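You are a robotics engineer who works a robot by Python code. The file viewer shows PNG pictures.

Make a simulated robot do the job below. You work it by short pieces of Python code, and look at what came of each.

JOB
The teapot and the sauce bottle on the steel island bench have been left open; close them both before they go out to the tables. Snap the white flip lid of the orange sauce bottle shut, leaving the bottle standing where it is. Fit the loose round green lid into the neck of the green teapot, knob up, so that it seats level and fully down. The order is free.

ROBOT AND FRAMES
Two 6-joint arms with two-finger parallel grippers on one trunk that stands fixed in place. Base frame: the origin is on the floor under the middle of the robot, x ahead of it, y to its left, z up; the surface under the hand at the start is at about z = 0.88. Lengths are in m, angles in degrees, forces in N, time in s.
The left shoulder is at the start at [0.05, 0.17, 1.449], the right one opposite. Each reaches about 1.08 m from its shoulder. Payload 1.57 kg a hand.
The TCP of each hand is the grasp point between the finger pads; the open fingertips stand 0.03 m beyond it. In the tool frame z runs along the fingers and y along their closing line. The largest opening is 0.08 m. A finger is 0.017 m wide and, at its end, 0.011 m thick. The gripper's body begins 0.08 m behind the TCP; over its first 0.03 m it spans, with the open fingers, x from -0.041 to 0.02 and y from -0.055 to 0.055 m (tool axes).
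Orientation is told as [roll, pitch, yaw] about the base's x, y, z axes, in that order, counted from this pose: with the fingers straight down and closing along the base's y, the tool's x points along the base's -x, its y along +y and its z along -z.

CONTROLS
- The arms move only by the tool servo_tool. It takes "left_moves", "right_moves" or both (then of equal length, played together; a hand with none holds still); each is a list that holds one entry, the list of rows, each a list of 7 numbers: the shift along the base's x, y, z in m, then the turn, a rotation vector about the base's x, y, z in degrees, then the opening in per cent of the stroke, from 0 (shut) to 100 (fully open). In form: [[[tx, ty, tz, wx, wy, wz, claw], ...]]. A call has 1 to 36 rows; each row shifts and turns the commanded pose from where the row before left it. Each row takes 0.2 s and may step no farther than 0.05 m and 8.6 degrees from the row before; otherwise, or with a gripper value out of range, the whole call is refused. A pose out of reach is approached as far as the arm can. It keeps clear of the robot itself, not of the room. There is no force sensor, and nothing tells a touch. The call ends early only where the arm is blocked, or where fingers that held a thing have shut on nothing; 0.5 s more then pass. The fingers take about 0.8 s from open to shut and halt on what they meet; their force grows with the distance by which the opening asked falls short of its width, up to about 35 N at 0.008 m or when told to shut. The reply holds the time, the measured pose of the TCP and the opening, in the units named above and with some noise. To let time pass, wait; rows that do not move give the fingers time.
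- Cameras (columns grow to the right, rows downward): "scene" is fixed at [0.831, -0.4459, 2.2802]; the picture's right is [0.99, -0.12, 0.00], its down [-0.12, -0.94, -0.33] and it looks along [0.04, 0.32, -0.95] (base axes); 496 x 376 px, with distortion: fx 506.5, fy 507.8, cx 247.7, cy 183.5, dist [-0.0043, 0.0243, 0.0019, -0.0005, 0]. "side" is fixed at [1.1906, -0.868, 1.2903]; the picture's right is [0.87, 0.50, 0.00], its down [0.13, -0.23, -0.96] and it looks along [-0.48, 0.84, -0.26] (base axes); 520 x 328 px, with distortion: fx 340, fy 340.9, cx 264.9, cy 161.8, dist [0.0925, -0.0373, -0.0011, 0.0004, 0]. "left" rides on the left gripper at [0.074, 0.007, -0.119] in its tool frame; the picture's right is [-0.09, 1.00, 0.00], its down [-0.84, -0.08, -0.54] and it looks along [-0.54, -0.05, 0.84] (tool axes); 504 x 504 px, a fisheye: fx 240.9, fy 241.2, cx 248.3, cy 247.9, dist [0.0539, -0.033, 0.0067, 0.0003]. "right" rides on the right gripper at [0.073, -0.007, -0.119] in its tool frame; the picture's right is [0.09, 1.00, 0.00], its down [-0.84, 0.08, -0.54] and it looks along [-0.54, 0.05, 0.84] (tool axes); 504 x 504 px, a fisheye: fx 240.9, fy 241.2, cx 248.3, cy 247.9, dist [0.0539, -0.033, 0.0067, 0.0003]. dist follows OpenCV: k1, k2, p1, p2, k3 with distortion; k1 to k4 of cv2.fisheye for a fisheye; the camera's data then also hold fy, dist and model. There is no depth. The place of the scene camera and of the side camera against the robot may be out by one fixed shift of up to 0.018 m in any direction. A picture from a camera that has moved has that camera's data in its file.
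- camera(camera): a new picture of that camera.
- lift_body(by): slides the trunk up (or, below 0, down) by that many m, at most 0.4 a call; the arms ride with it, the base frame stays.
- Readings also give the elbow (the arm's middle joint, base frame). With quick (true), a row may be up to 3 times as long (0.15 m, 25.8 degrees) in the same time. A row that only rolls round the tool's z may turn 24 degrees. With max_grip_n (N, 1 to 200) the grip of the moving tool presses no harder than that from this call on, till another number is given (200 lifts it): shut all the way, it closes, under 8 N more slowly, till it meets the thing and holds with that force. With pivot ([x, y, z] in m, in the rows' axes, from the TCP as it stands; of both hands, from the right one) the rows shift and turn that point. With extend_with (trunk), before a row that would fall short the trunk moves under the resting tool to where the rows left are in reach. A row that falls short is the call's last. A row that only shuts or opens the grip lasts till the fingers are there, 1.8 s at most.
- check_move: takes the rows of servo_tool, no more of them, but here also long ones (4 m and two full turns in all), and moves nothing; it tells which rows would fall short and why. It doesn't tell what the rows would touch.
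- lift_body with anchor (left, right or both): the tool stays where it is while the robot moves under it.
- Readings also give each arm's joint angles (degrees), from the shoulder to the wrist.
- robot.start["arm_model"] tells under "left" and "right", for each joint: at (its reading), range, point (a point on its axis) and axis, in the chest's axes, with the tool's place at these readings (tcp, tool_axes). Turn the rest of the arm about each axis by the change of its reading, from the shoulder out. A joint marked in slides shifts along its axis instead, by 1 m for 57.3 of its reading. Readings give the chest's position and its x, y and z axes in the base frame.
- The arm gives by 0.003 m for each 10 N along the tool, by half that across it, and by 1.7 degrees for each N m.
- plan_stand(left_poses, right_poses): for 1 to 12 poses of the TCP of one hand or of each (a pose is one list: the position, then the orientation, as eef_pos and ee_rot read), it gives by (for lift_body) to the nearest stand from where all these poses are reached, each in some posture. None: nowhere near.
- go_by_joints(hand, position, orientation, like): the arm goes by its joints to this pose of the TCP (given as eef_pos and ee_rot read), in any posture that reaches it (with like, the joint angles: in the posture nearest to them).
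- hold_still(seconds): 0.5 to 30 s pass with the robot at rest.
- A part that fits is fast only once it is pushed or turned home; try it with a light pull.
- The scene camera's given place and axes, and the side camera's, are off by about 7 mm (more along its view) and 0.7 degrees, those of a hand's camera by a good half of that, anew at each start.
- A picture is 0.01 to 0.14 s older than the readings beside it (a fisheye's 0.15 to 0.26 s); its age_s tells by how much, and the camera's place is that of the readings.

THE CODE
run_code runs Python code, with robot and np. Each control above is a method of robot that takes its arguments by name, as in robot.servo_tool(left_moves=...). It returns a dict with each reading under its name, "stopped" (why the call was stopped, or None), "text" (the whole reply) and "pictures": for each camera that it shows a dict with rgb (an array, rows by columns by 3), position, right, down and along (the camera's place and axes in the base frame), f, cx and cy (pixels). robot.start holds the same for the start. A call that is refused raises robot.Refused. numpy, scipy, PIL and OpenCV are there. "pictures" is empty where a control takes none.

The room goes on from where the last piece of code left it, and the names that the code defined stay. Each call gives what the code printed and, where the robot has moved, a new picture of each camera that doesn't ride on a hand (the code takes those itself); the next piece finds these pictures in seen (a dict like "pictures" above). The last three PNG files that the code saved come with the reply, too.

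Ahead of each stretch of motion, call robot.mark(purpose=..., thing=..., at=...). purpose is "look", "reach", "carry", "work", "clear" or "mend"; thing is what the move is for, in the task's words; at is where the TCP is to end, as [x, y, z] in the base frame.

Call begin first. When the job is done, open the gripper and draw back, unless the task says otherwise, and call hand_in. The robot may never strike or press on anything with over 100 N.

Request:
begin()

```text
The code runs in /workdir/runs/start0.
time_s: 0.0
left_eef_pos: [0.6752, 0.1894, 1.2279]
left_ee_rot: [0.0, 0.0, 0.0]
left_finger_gap: 0.0803
left_joint angles: [1.8, 0.0, 6.0, 6.8, 0.0, -90.0, -1.8]
left_elbow: [0.5735, 0.1884, 1.4529]
right_eef_pos: [0.6586, -0.429, 1.2269]
right_ee_rot: [-0.2, 0.1, -0.1]
right_finger_gap: 0.0801
right_joint angles: [23.2, 0.0, 6.8, 8.2, 0.0, -90.0, -23.2]
right_elbow: [0.5622, -0.3906, 1.4484]
trunk travel left (down, up): [-0.954, 0.016]
chest position: [0.0018, -0.0, 1.4493]
chest axes: [[1.0, 0.0004, -0.0014], [-0.0004, 1.0, 0.0004], [0.0014, -0.0004, 1.0]]
at 0 s; pictures: scene, side
```

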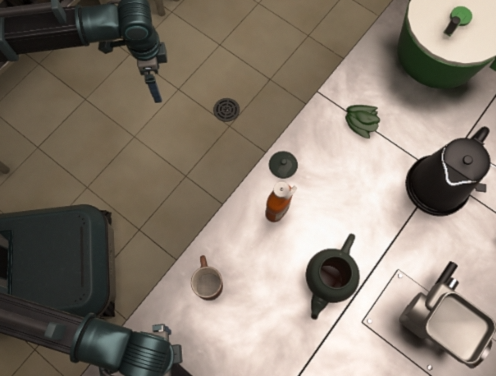

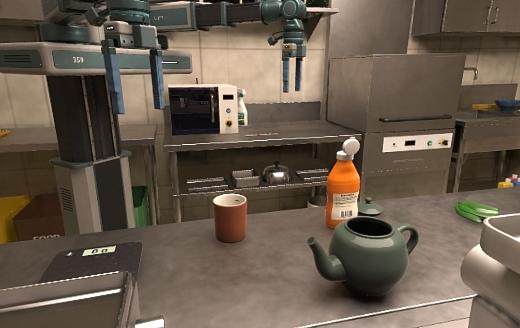

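```python
import cv2, json
from PIL import Image
print(robot.start.keys())
print(robot.start['text'])
print(robot.start['arm_model'])
P={}
for c in ['scene','side','left','right']:
    r=robot.camera(camera=c)
    p=r['pictures'][c]; P[c]=p
    print(c,{k:v for k,v in p.items() if k!='rgb'})
def save(p,name,box=None,s=3):
    im=Image.fromarray(np.array(p['rgb']).astype(np.uint8))
    if box: im=im.crop(box)
    im=im.resize((int(im.width*s),int(im.height*s)),Image.BICUBIC); im.save(name)
save(P['scene'],'a.png',(170,130,400,340),5)
save(P['side'],'b.png',(290,120,440,310),6)
save(P['right'],'c.png',None,2)
```

```text
dict_keys(['stopped', 'text', 'time_s', 'left_eef_pos', 'left_ee_rot', 'left_finger_gap', 'left_joint angles', 'left_elbow', 'right_eef_pos', 'right_ee_rot', 'right_finger_gap', 'right_joint angles', 'right_elbow', 'trunk travel left (down, up)', 'chest position', 'chest axes', 'pictures', 'arm_model'])
time_s: 0.0
left_eef_pos: [0.6752, 0.1894, 1.2279]
left_ee_rot: [0.0, 0.0, 0.0]
left_finger_gap: 0.0803
left_joint angles: [1.8, 0.0, 6.0, 6.8, 0.0, -90.0, -1.8]
left_elbow: [0.5735, 0.1884, 1.4529]
right_eef_pos: [0.6586, -0.429, 1.2269]
right_ee_rot: [-0.2, 0.1, -0.1]
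right_finger_gap: 0.0801
right_joint angles: [23.2, 0.0, 6.8, 8.2, 0.0, -90.0, -23.2]
right_elbow: [0.5622, -0.3906, 1.4484]
trunk travel left (down, up): [-0.954, 0.016]
chest position: [0.0018, -0.0, 1.4493]
chest axes: [[1.0, 0.0004, -0.0014], [-0.0004, 1.0, 0.0004], [0.0014, -0.0004, 1.0]]
{'left': {'at': [1.83, 0.0, 6.04, 6.76, -0.01, -89.98, -1.81], 'range': [[-107.0, 107.0], [0.0, 0.0], [0.0, 14.0], [0.0, 14.0], [-164.0, 164.0], [-115.0, 115.0], [-172.0, 172.0]], 'point': [[0.0481, 0.1705, -0.1093], [0.0479, 0.1705, 0.0007], [0.4332, 0.1828, 0.0013], [0.571, 0.1872, 0.0015], [0.571, 0.1872, 0.0015], [0.671, 0.1904, 0.0016], [0.6711, 0.1904, -0.0634]], 'axis': [[-0.0014, 0.0004, 1.0], [0.0, 0.0, 0.0], [0.9995, 0.0319, 0.0014], [0.9995, 0.0319, 0.0014], [-0.9995, -0.0319, -0.0014], [0.0319, -0.9995, 0.0002], [-0.0018, 0.0002, 1.0]], 'slides': [False, False, True, True, False, False, False], 'tcp': [0.6714, 0.1904, -0.2184], 'tool_axes': [[-1.0, -0.0004, -0.0018], [-0.0004, 1.0, -0.0002], [0.0018, -0.0002, -1.0]]}, 'right': {'at': [23.18, 0.01, 6.79, 8.16, 0.01, -89.98, -23.2], 'range': [[-107.0, 107.0], [0.0, 0.0], [0.0, 14.0], [0.0, 14.0], [-164.0, 164.0], [-115.0, 115.0], [-172.0, 172.0]], 'point': [[0.0481, -0.1695, -0.1091], [0.0479, -0.1695, 0.0009], [0.4143, -0.3263, 0.0014], [0.5636, -0.3902, 0.0017], [0.5636, -0.3902, 0.0017], [0.6555, -0.4296, 0.0018], [0.6556, -0.4296, -0.0632]], 'axis': [[0.0014, -0.0004, -1.0], [0.0, 0.0, 0.0], [0.9193, -0.3936, 0.0015], [0.9193, -0.3936, 0.0015], [0.9193, -0.3936, 0.0015], [-0.3936, -0.9193, -0.0003], [0.0018, -0.0004, -1.0]], 'slides': [False, False, True, True, False, False, False], 'tcp': [0.6559, -0.4297, -0.2182], 'tool_axes': [[-1.0, -0.0003, -0.0018], [-0.0003, 1.0, -0.0004], [0.0018, -0.0004, -1.0]]}}
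scene {'position': array([ 0.831 , -0.4459,  2.2802]), 'right': array([ 0.9925, -0.1223,  0.    ]), 'down': array([-0.1156, -0.9385, -0.3254]), 'along': array([ 0.0398,  0.3229, -0.9456]), 'f': 506.5, 'cx': 247.7, 'cy': 183.5, 'fy': 507.8, 'dist': array([-0.0043,  0.0243,  0.0019, -0.0005,  0.    ]), 'model': 'radial', 'age_s': 0.038}
side {'position': array([ 1.1906, -0.868 ,  1.2903]), 'right': array([0.8665, 0.4992, 0.    ]), 'down': array([ 0.1316, -0.2285, -0.9646]), 'along': array([-0.4815,  0.8358, -0.2637]), 'f': 340.0, 'cx': 264.9, 'cy': 161.8, 'fy': 340.9, 'dist': array([ 0.0925, -0.0373, -0.0011,  0.0004,  0.    ]), 'model': 'radial', 'age_s': 0.043}
left {'position': array([0.601 , 0.1957, 1.3459]), 'right': array([0.0911, 0.9958, 0.    ]), 'down': array([ 0.8374, -0.0766,  0.5412]), 'along': array([ 0.5389, -0.0492, -0.841 ]), 'f': 240.9, 'cx': 248.3, 'cy': 247.9, 'fy': 241.2, 'dist': array([ 0.0539, -0.033 ,  0.0067,  0.0003]), 'model': 'fisheye', 'age_s': 0.198}
right {'position': array([ 0.5882, -0.4377,  1.3447]), 'right': array([-0.0938,  0.9956,  0.0011]), 'down': array([0.8373, 0.0782, 0.541 ]), 'along': array([ 0.5386,  0.0517, -0.841 ]), 'f': 240.9, 'cx': 248.3, 'cy': 247.9, 'fy': 241.2, 'dist': array([ 0.0539, -0.033 ,  0.0067,  0.0003]), 'model': 'fisheye', 'age_s': 0.18}
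at 0 s; pictures: a.png, b.png, c.png
```

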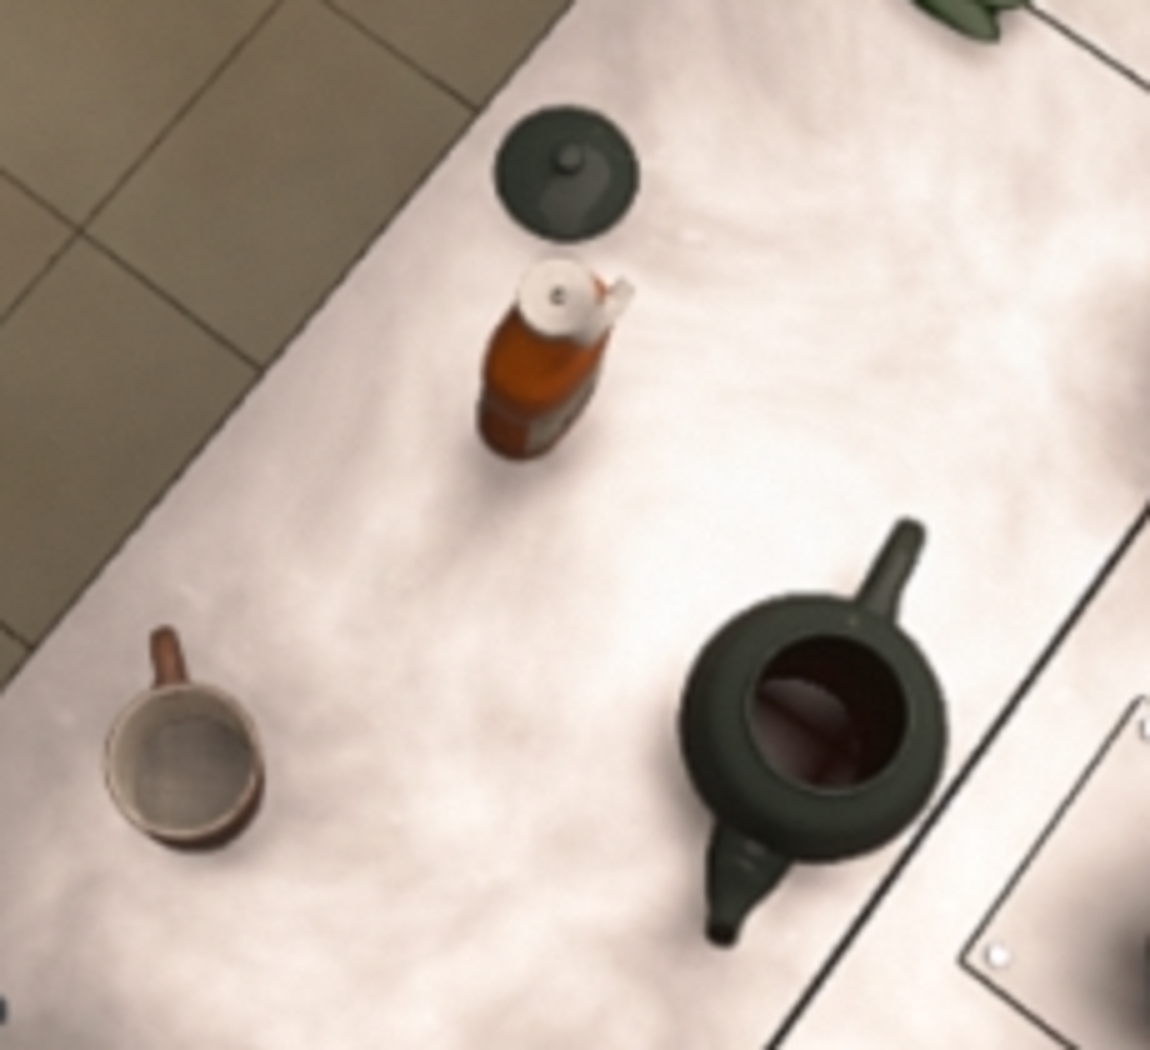

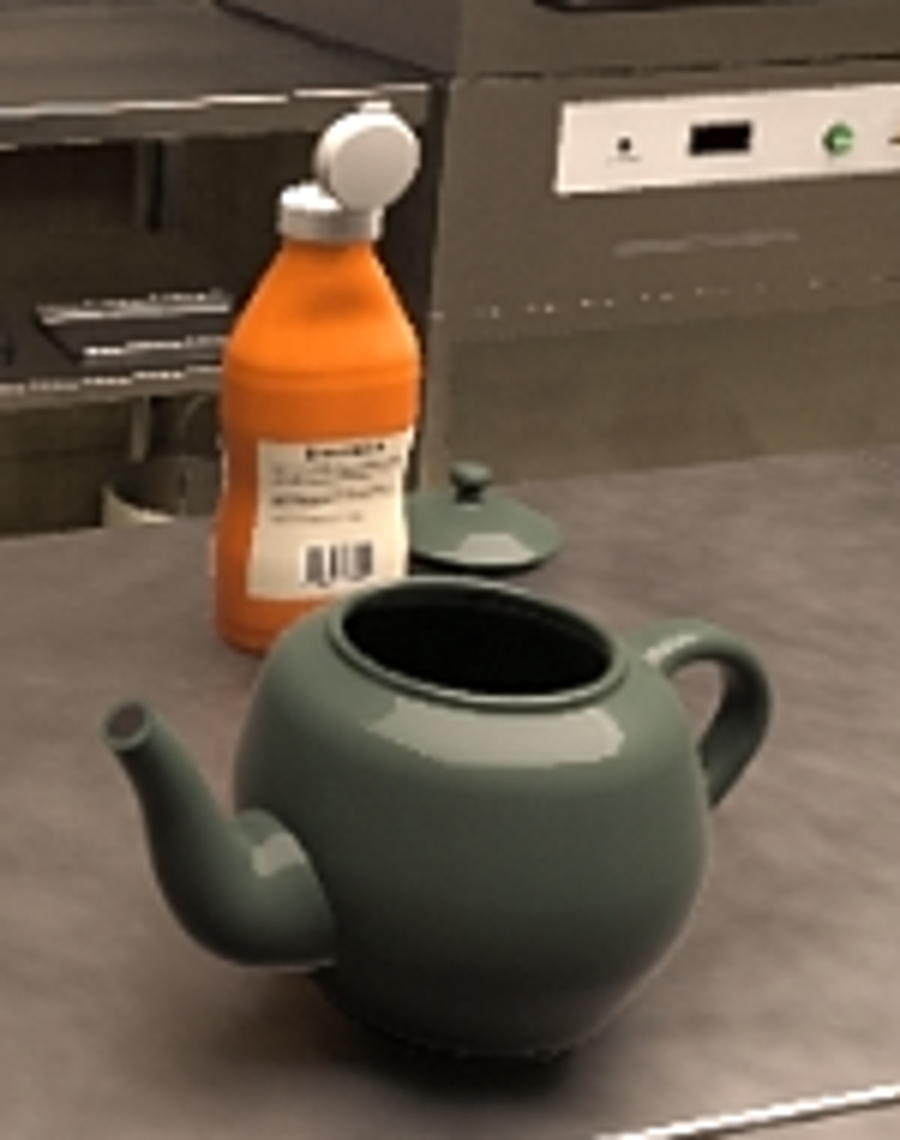

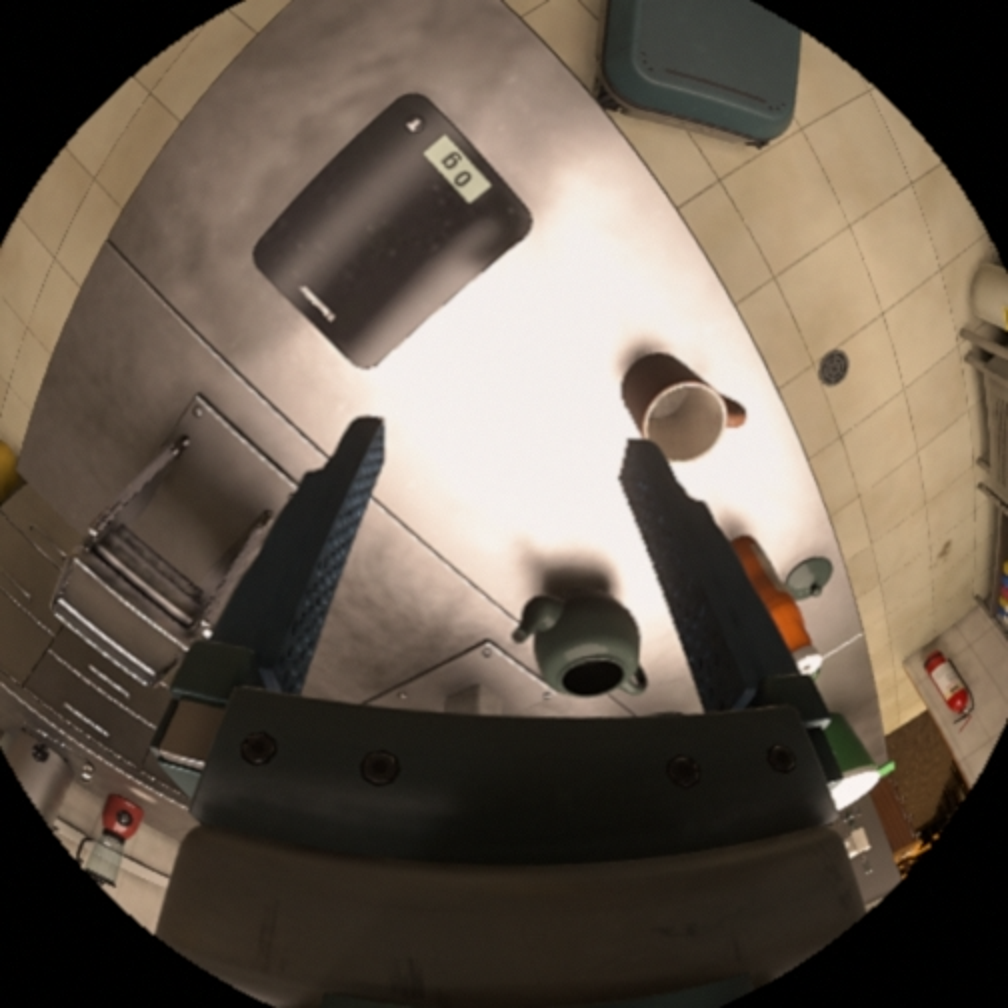

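```python
from scipy.spatial.transform import Rotation as Rot
from scipy.optimize import least_squares
def KD(p):
    return np.array([[p['f'],0,p['cx']],[0,p['fy'],p['cy']],[0,0,1.]]),np.array(p['dist'],float)
def Rm(p):
    M=np.array([p['right'],p['down'],p['along']],float)
    u,s,vt=np.linalg.svd(M); return u@vt
def ray(p,uv):
    K,D=KD(p); pt=np.array([[uv]],float)
    n=(cv2.fisheye.undistortPoints(pt,K,D) if p['model']=='fisheye' else cv2.undistortPoints(pt,K,D))[0,0]
    d=Rm(p).T@np.array([n[0],n[1],1]); return np.array(p['position'],float),d/np.linalg.norm(d)
def proj(p,X):
    K,D=KD(p); X=np.atleast_2d(X).astype(float); c=(X-p['position'])@Rm(p).T
    if p['model']=='fisheye':
        r=np.hypot(c[:,0],c[:,1]); th=np.arctan2(r,c[:,2]); td=th*(1+D[0]*th**2+D[1]*th**4+D[2]*th**6+D[3]*th**8)
        return np.stack([K[0,0]*td*c[:,0]/r+K[0,2],K[1,1]*td*c[:,1]/r+K[1,2]],1)
    return cv2.projectPoints(c.reshape(-1,1,3),np.zeros(3),np.zeros(3),K,D)[0][:,0]
def atz(p,uv,z):
    o,d=ray(p,uv); return o+d*(z-o[2])/d[2]
def tri(*obs):
    A=np.zeros((3,3));b=np.zeros(3);rs=[ray(p,uv) for p,uv in obs]
    for o,d in rs:
        M=np.eye(3)-np.outer(d,d);A+=M;b+=M@o
    X=np.linalg.solve(A,b)
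    return X.round(4),[round(float(np.linalg.norm(np.cross(X-o,d))),4) for o,d in rs]
def px(u,v,box,s): return ((u+.5)/s-.5+box[0],(v+.5)/s-.5+box[1])
sc=lambda u,v:(P['scene'],px(u,v,(170,130),5)); sd=lambda u,v:(P['side'],px(u,v,(290,120),6)); rh=lambda u,v:(P['right'],px(u,v,(0,0),2))
print('knob',tri(sc(568,157),sd(469,472)))
print('lid',tri(sc(567,174),sd(469,535)))
print('neck',tri(sc(828,712),sd(478,640)), tri(sc(828,712),sd(478,640),rh(592,675)))
print('spout',tri(sc(722,933),sd(125,722)), tri(sc(722,933),sd(125,722),rh(520,636)))
print('cap',tri(sc(558,296),sd(331,197)))
print('tab',tri(sc(625,293),sd(375,104)))
save(P['left'],'c.png',None,2)
for mv in [[0,0,-0.1,0,0,0,100],[0.2,-0.2,-0.3,0,0,0,100],[0,0,-0.02,0,0,0,100]]:
    print(robot.check_move(left_moves=[[mv]])['text'])
```

```text
knob (array([0.9925, 0.0666, 0.9357]), [0.004, 0.004])
lid (array([0.9944, 0.0684, 0.9036]), [0.004, 0.004])
neck (array([ 1.0706, -0.2714,  1.0106]), [0.0025, 0.0025]) (array([ 1.0685, -0.2707,  1.0001]), [0.0066, 0.0085, 0.0115])
spout (array([ 0.9989, -0.3714,  1.0096]), [0.0045, 0.0045]) (array([ 0.996 , -0.3707,  1.0011]), [0.0082, 0.0063, 0.009])
cap (array([ 0.9579, -0.0657,  1.0927]), [0.0038, 0.0038])
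tab (array([ 0.9814, -0.0836,  1.1371]), [0.0073, 0.0073])
left hand would fall short: row 1 (row 1: the arm can't take that pose from this posture; short by 0.099 m and 0.0 degrees; the last pose is in reach with the trunk moved by -0.1 m; with extend_with the robot looks for a place from which the rows are in reach)
left hand would fall short: row 1 (row 1: the arm can't take that pose from this posture; short by 0.411 m and 0.0 degrees; the last pose is in reach with the trunk moved by -0.3 m; with extend_with the robot looks for a place from which the rows are in reach)
left hand would fall short: row 1 (row 1: the arm can't take that pose from this posture; short by 0.02 m and 0.0 degrees; no clear posture reaches the last pose from here; with extend_with the robot looks for a place from which the rows are in reach)
at 0 s; pictures: scene, side, c.png
```

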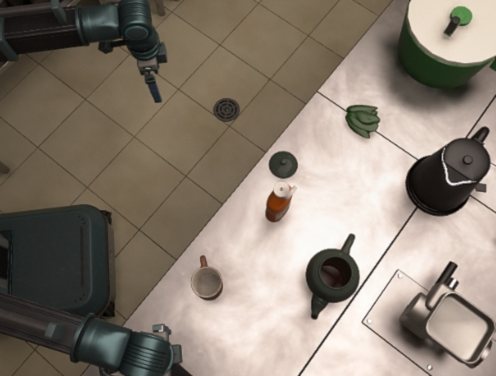

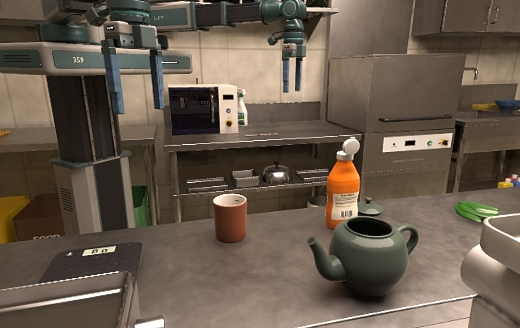

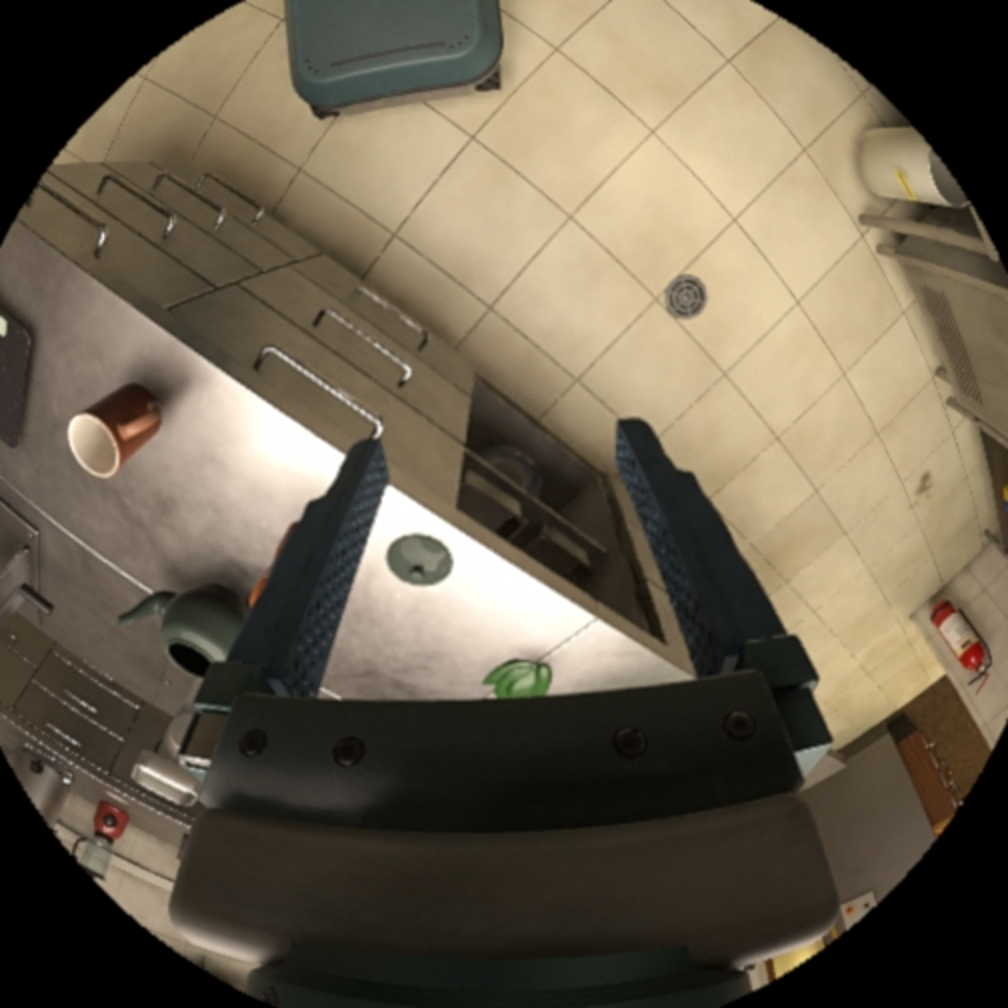

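```python
def grab(c,n=6):
    ps=[robot.camera(camera=c)['pictures'][c] for i in range(n)]
    p=dict(ps[-1]); p['rgb']=np.mean([np.array(q['rgb'],float) for q in ps],0)
    for k in ['position','right','down','along']: p[k]=np.mean([q[k] for q in ps],0)
    return p
P0={c:grab(c) for c in ['scene','side','left','right']}
for c in ['left','right']: print({k:v for k,v in P0[c].items() if k!='rgb'})
r=robot.camera(camera='right'); print(r['text'])
from PIL import ImageDraw
def zoom(p,box,s,pts=None,gam=1.0,grid=10,lines=None):
    a=(255*(np.clip(np.array(p['rgb'],float),0,255)/255)**gam).astype(np.uint8)
    im=Image.fromarray(a).crop(box); im=im.resize((int(im.width*s),int(im.height*s)),Image.BICUBIC)
    d=ImageDraw.Draw(im)
    T=lambda u,v:((u-box[0]+.5)*s-.5,(v-box[1]+.5)*s-.5)
    if grid:
        for u in range(-(-box[0]//grid)*grid,box[2],grid):
            x,_=T(u,0); d.line([(x,0),(x,6)],fill='yellow'); d.text((x-8,7),str(u),fill='yellow')
        for v in range(-(-box[1]//grid)*grid,box[3],grid):
            _,y=T(0,v); d.line([(0,y),(6,y)],fill='yellow'); d.text((8,y-5),str(v),fill='yellow')
    if pts is not None:
        for u,v in pts:
            x,y=T(u,v); d.ellipse([x-1.5,y-1.5,x+1.5,y+1.5],fill='cyan')
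    if lines is not None:
        for L,col in lines: d.line([T(u,v) for u,v in L],fill=col)
    return im
def cat(ims,name):
    W=sum(i.width for i in ims);H=max(i.height for i in ims);o=Image.new('RGB',(W,H));x=0
    for i in ims:o.paste(i,(x,0));x+=i.width
    o.save(name)
cat([zoom(P0['side'],(80,0,190,130),7,gam=.7),zoom(P0['side'],(255,0,325,110),8,gam=.7)],'a.png')
cat([zoom(P0['scene'],(90,0,180,115),8,gam=.7),zoom(P0['scene'],(100,300,200,376),8,gam=.7)],'b.png')
zoom(P0['side'],(0,0,520,328),3,gam=.8,grid=20).save('c.png')
```

```text
{'position': array([0.601 , 0.1957, 1.3459]), 'right': array([0.0911, 0.9958, 0.    ]), 'down': array([ 0.8374, -0.0766,  0.5412]), 'along': array([ 0.5389, -0.0492, -0.841 ]), 'f': 240.9, 'cx': 248.3, 'cy': 247.9, 'fy': 241.2, 'dist': array([ 0.0539, -0.033 ,  0.0067,  0.0003]), 'model': 'fisheye', 'age_s': 0.198}
{'position': array([ 0.5882, -0.4377,  1.3447]), 'right': array([-0.0938,  0.9956,  0.0011]), 'down': array([0.8373, 0.0782, 0.541 ]), 'along': array([ 0.5386,  0.0517, -0.841 ]), 'f': 240.9, 'cx': 248.3, 'cy': 247.9, 'fy': 241.2, 'dist': array([ 0.0539, -0.033 ,  0.0067,  0.0003]), 'model': 'fisheye', 'age_s': 0.18}
taken
at 0 s; pictures: a.png, b.png, c.png
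```

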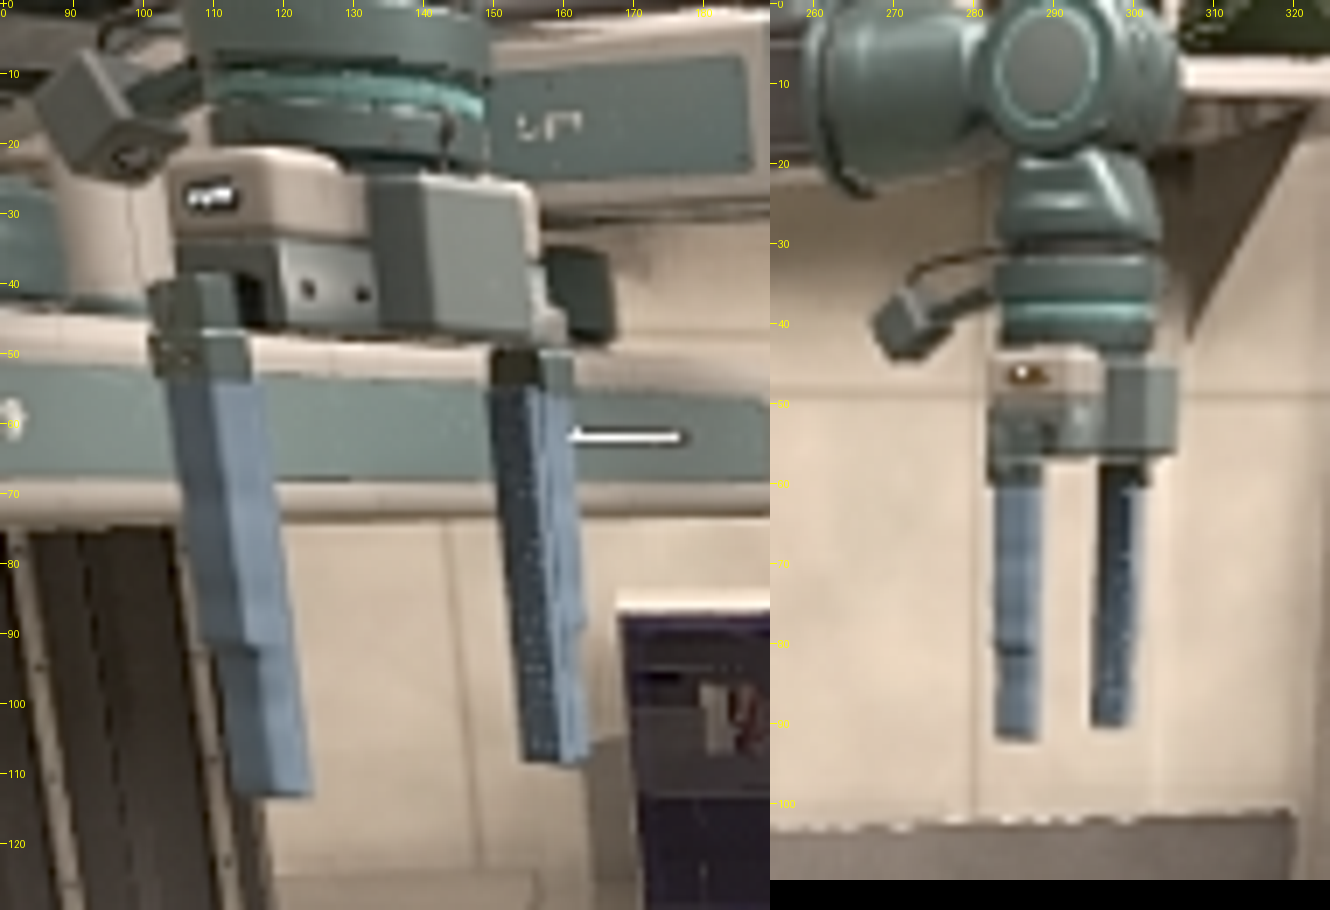

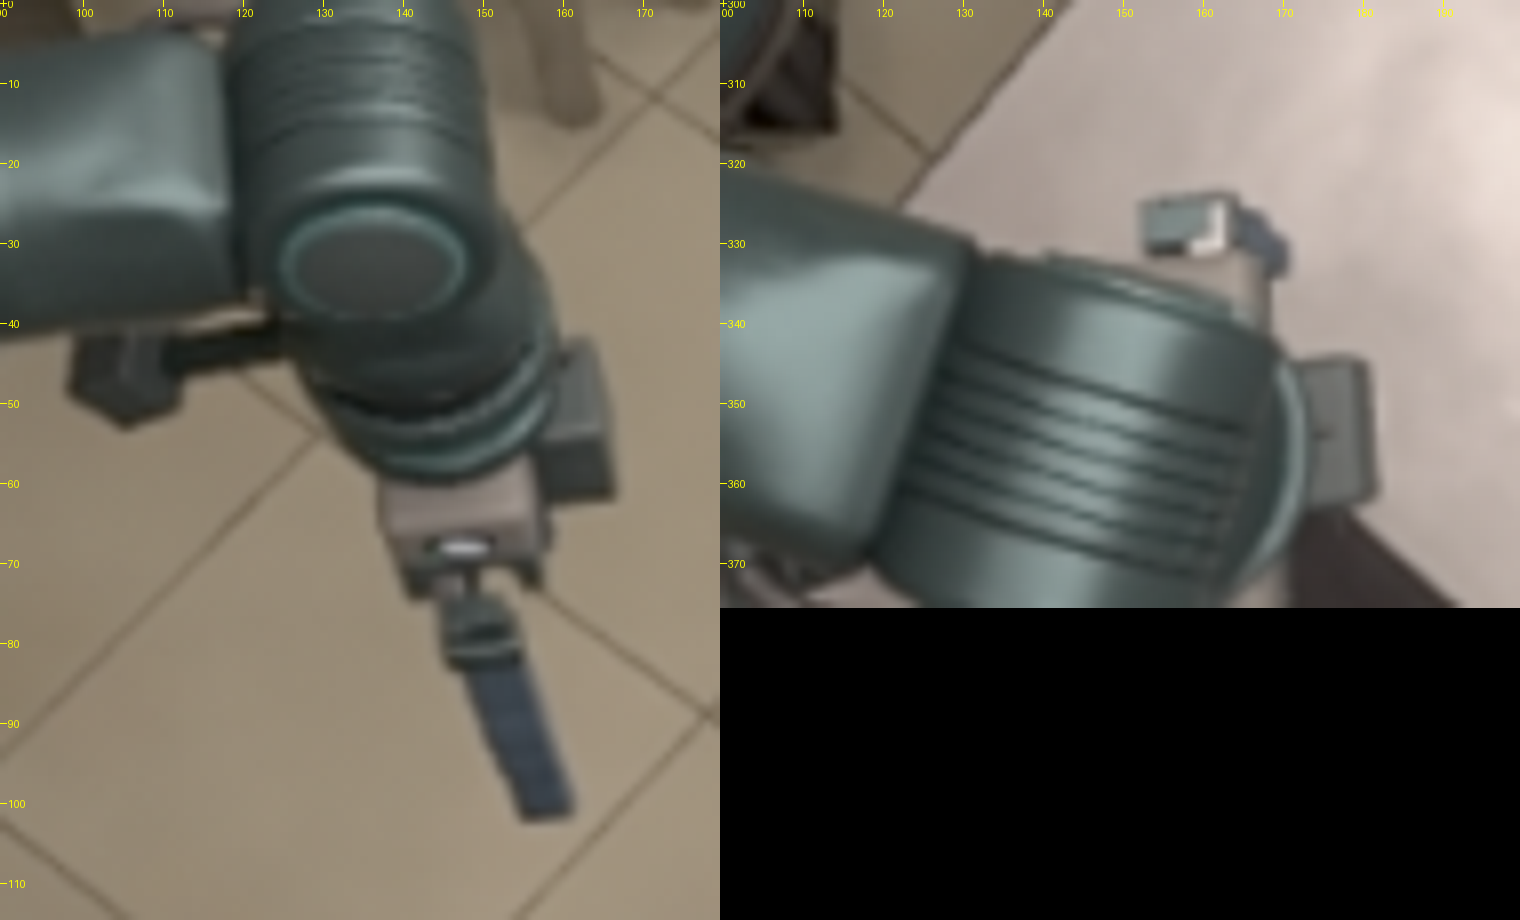

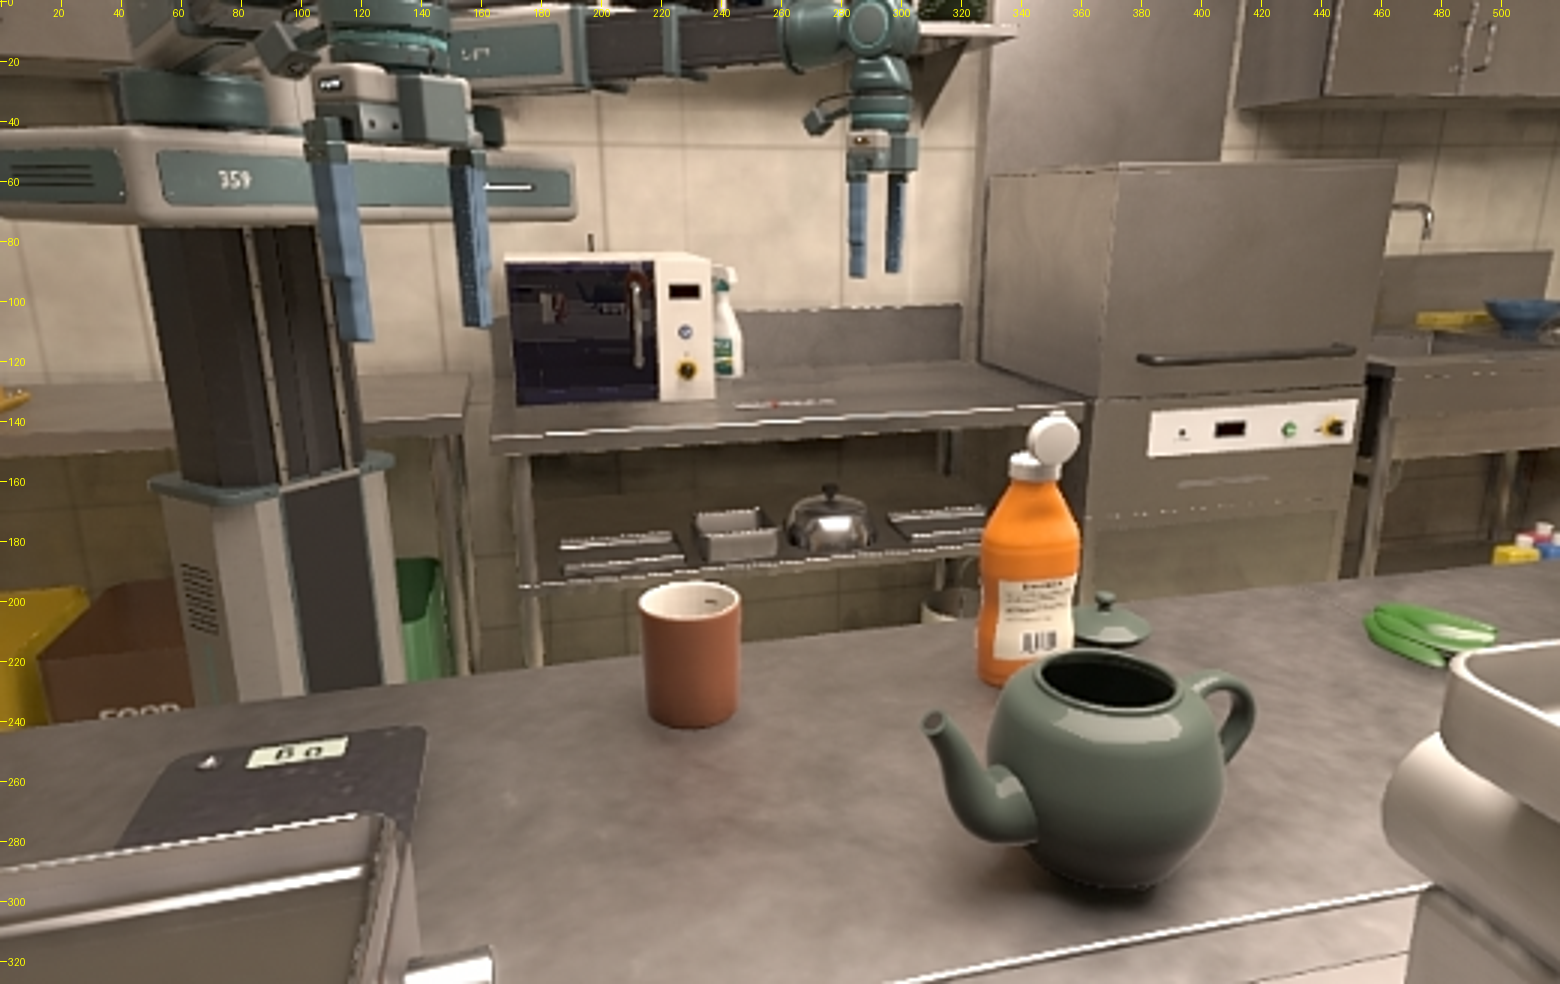

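```python
R0=np.diag([-1.,1,-1])
def Rtool(rot): return Rot.from_euler('xyz',rot,degrees=True).as_matrix()@R0
def fingerlines(pos,rot,gap,tip=0.03):
    R=Rtool(rot);L=[]
    for s in(-1,1):
        c=[[-.0085,s*gap/2],[.0085,s*gap/2],[.0085,s*(gap/2+.011)],[-.0085,s*(gap/2+.011)]]
        L.append(np.array([[*q,tip] for q in c+[c[0]]])@R.T+pos)
        for q in c: L.append(np.array([[*q,z] for z in np.linspace(0,tip,4)])@R.T+pos)
    return L
S=robot.start
FL=fingerlines(np.array(S['left_eef_pos']),S['left_ee_rot'],.08);FR=fingerlines(np.array(S['right_eef_pos']),S['right_ee_rot'],.08)
ov=lambda p,Ls,col='cyan':[(proj(p,L),col) for L in Ls]
zoom(P0['right'],(160,160,440,370),5,gam=.8,lines=ov(P0['right'],FR)).save('a.png')
zoom(P0['left'],(20,130,370,360),4.4,gam=.8,lines=ov(P0['left'],FL)).save('b.png')
cat([zoom(P0['side'],(100,70,175,130),7,gam=.7,lines=ov(P0['side'],FR)),zoom(P0['side'],(270,50,315,110),8,gam=.7,lines=ov(P0['side'],FL)),zoom(P0['scene'],(130,60,180,115),8,gam=.7,lines=ov(P0['scene'],FL)),zoom(P0['scene'],(150,315,190,376),8,gam=.7,lines=ov(P0['scene'],FR))],'c.png')
```

```text
at 0 s; pictures: a.png, b.png, c.png
```

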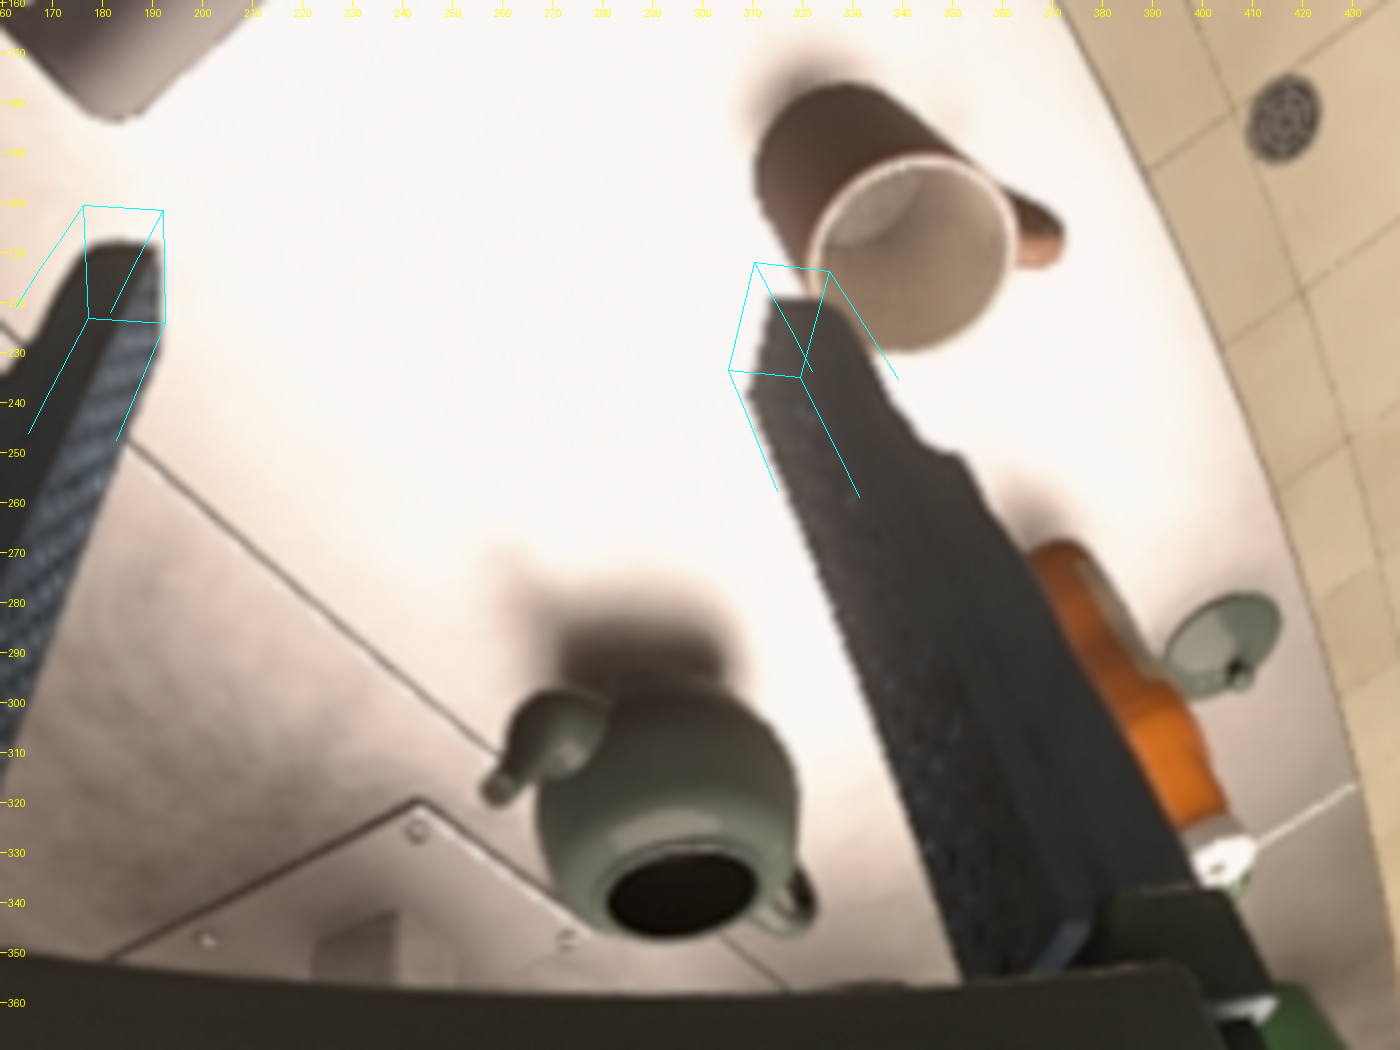

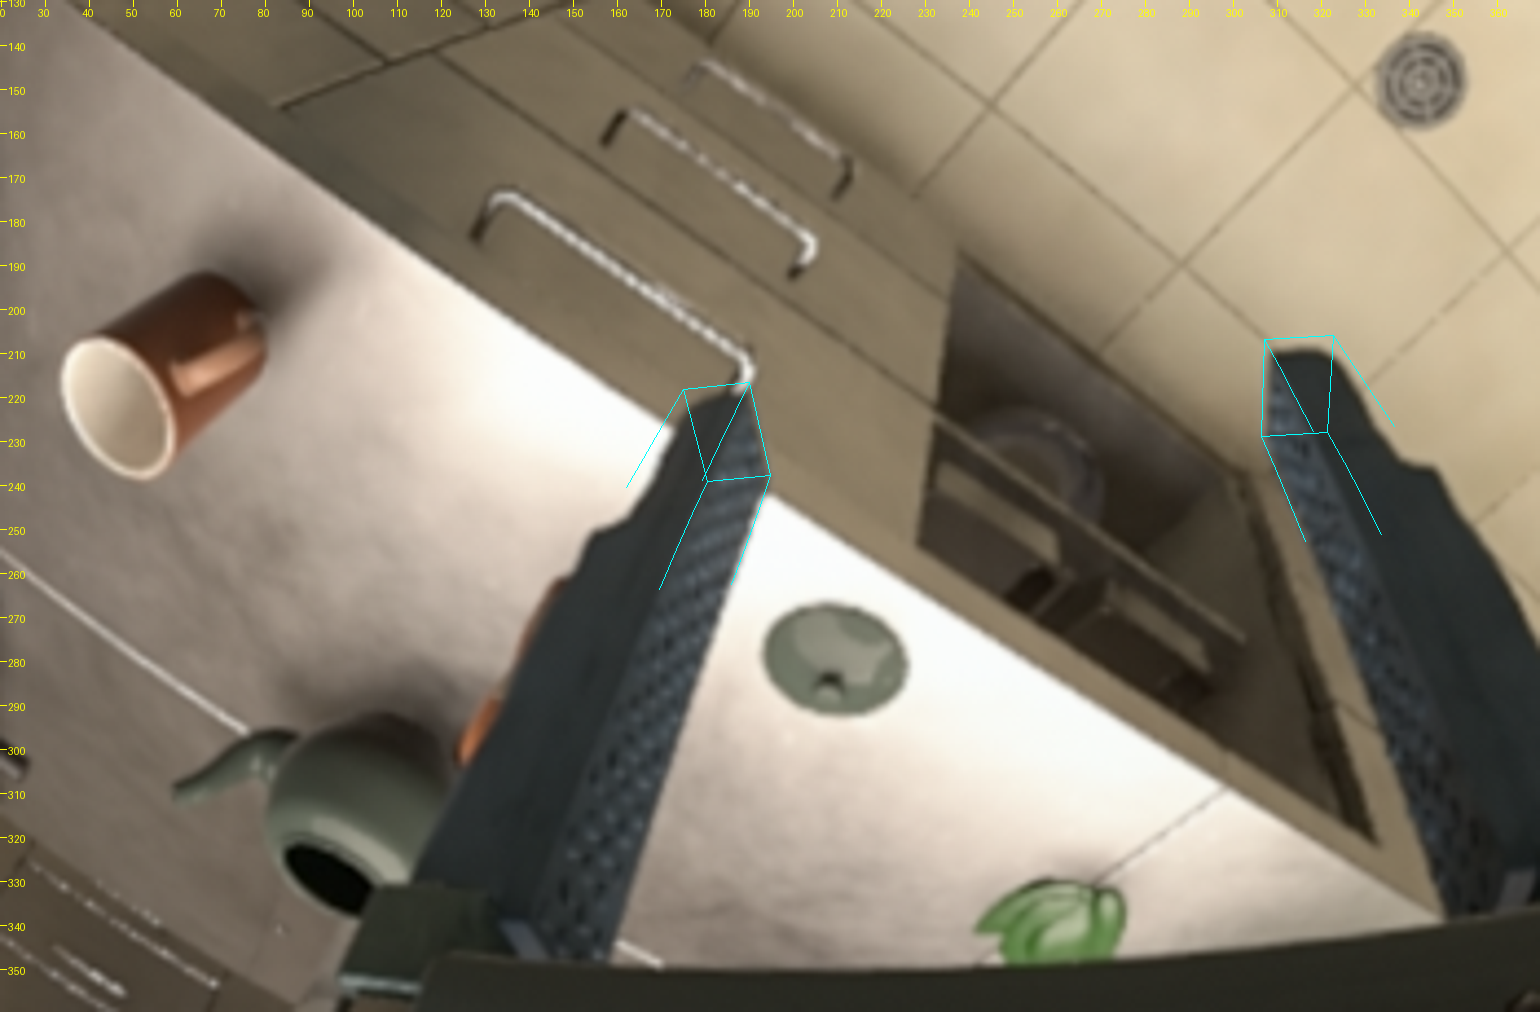

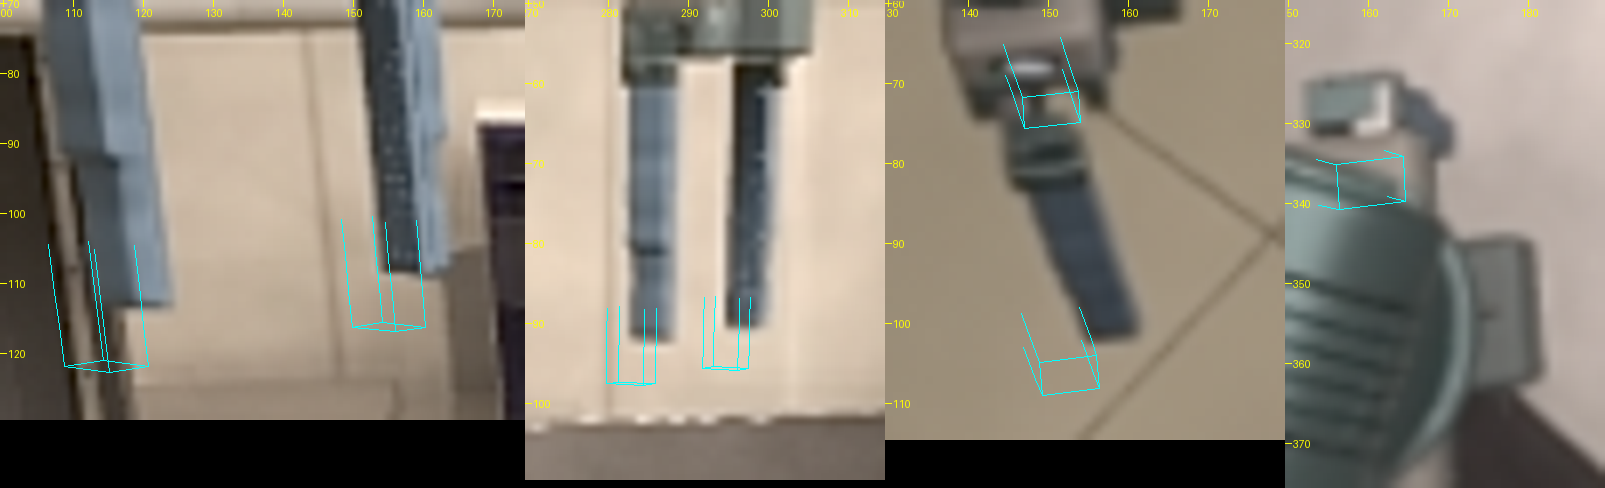

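```python
zoom(P0['scene'],(180,80,480,376),4.5,gam=1.2,grid=20).save('a.png')
cat([zoom(P0['scene'],(258,145,308,230),14,gam=2.0,grid=5),zoom(P0['side'],(320,130,390,235),11,gam=1.0,grid=5)],'b.png')
cat([zoom(P0['side'],(200,180,260,250),10),zoom(P0['side'],(30,230,150,290),8)],'c.png')
```

```text
at 0 s; pictures: a.png, b.png, c.png
```

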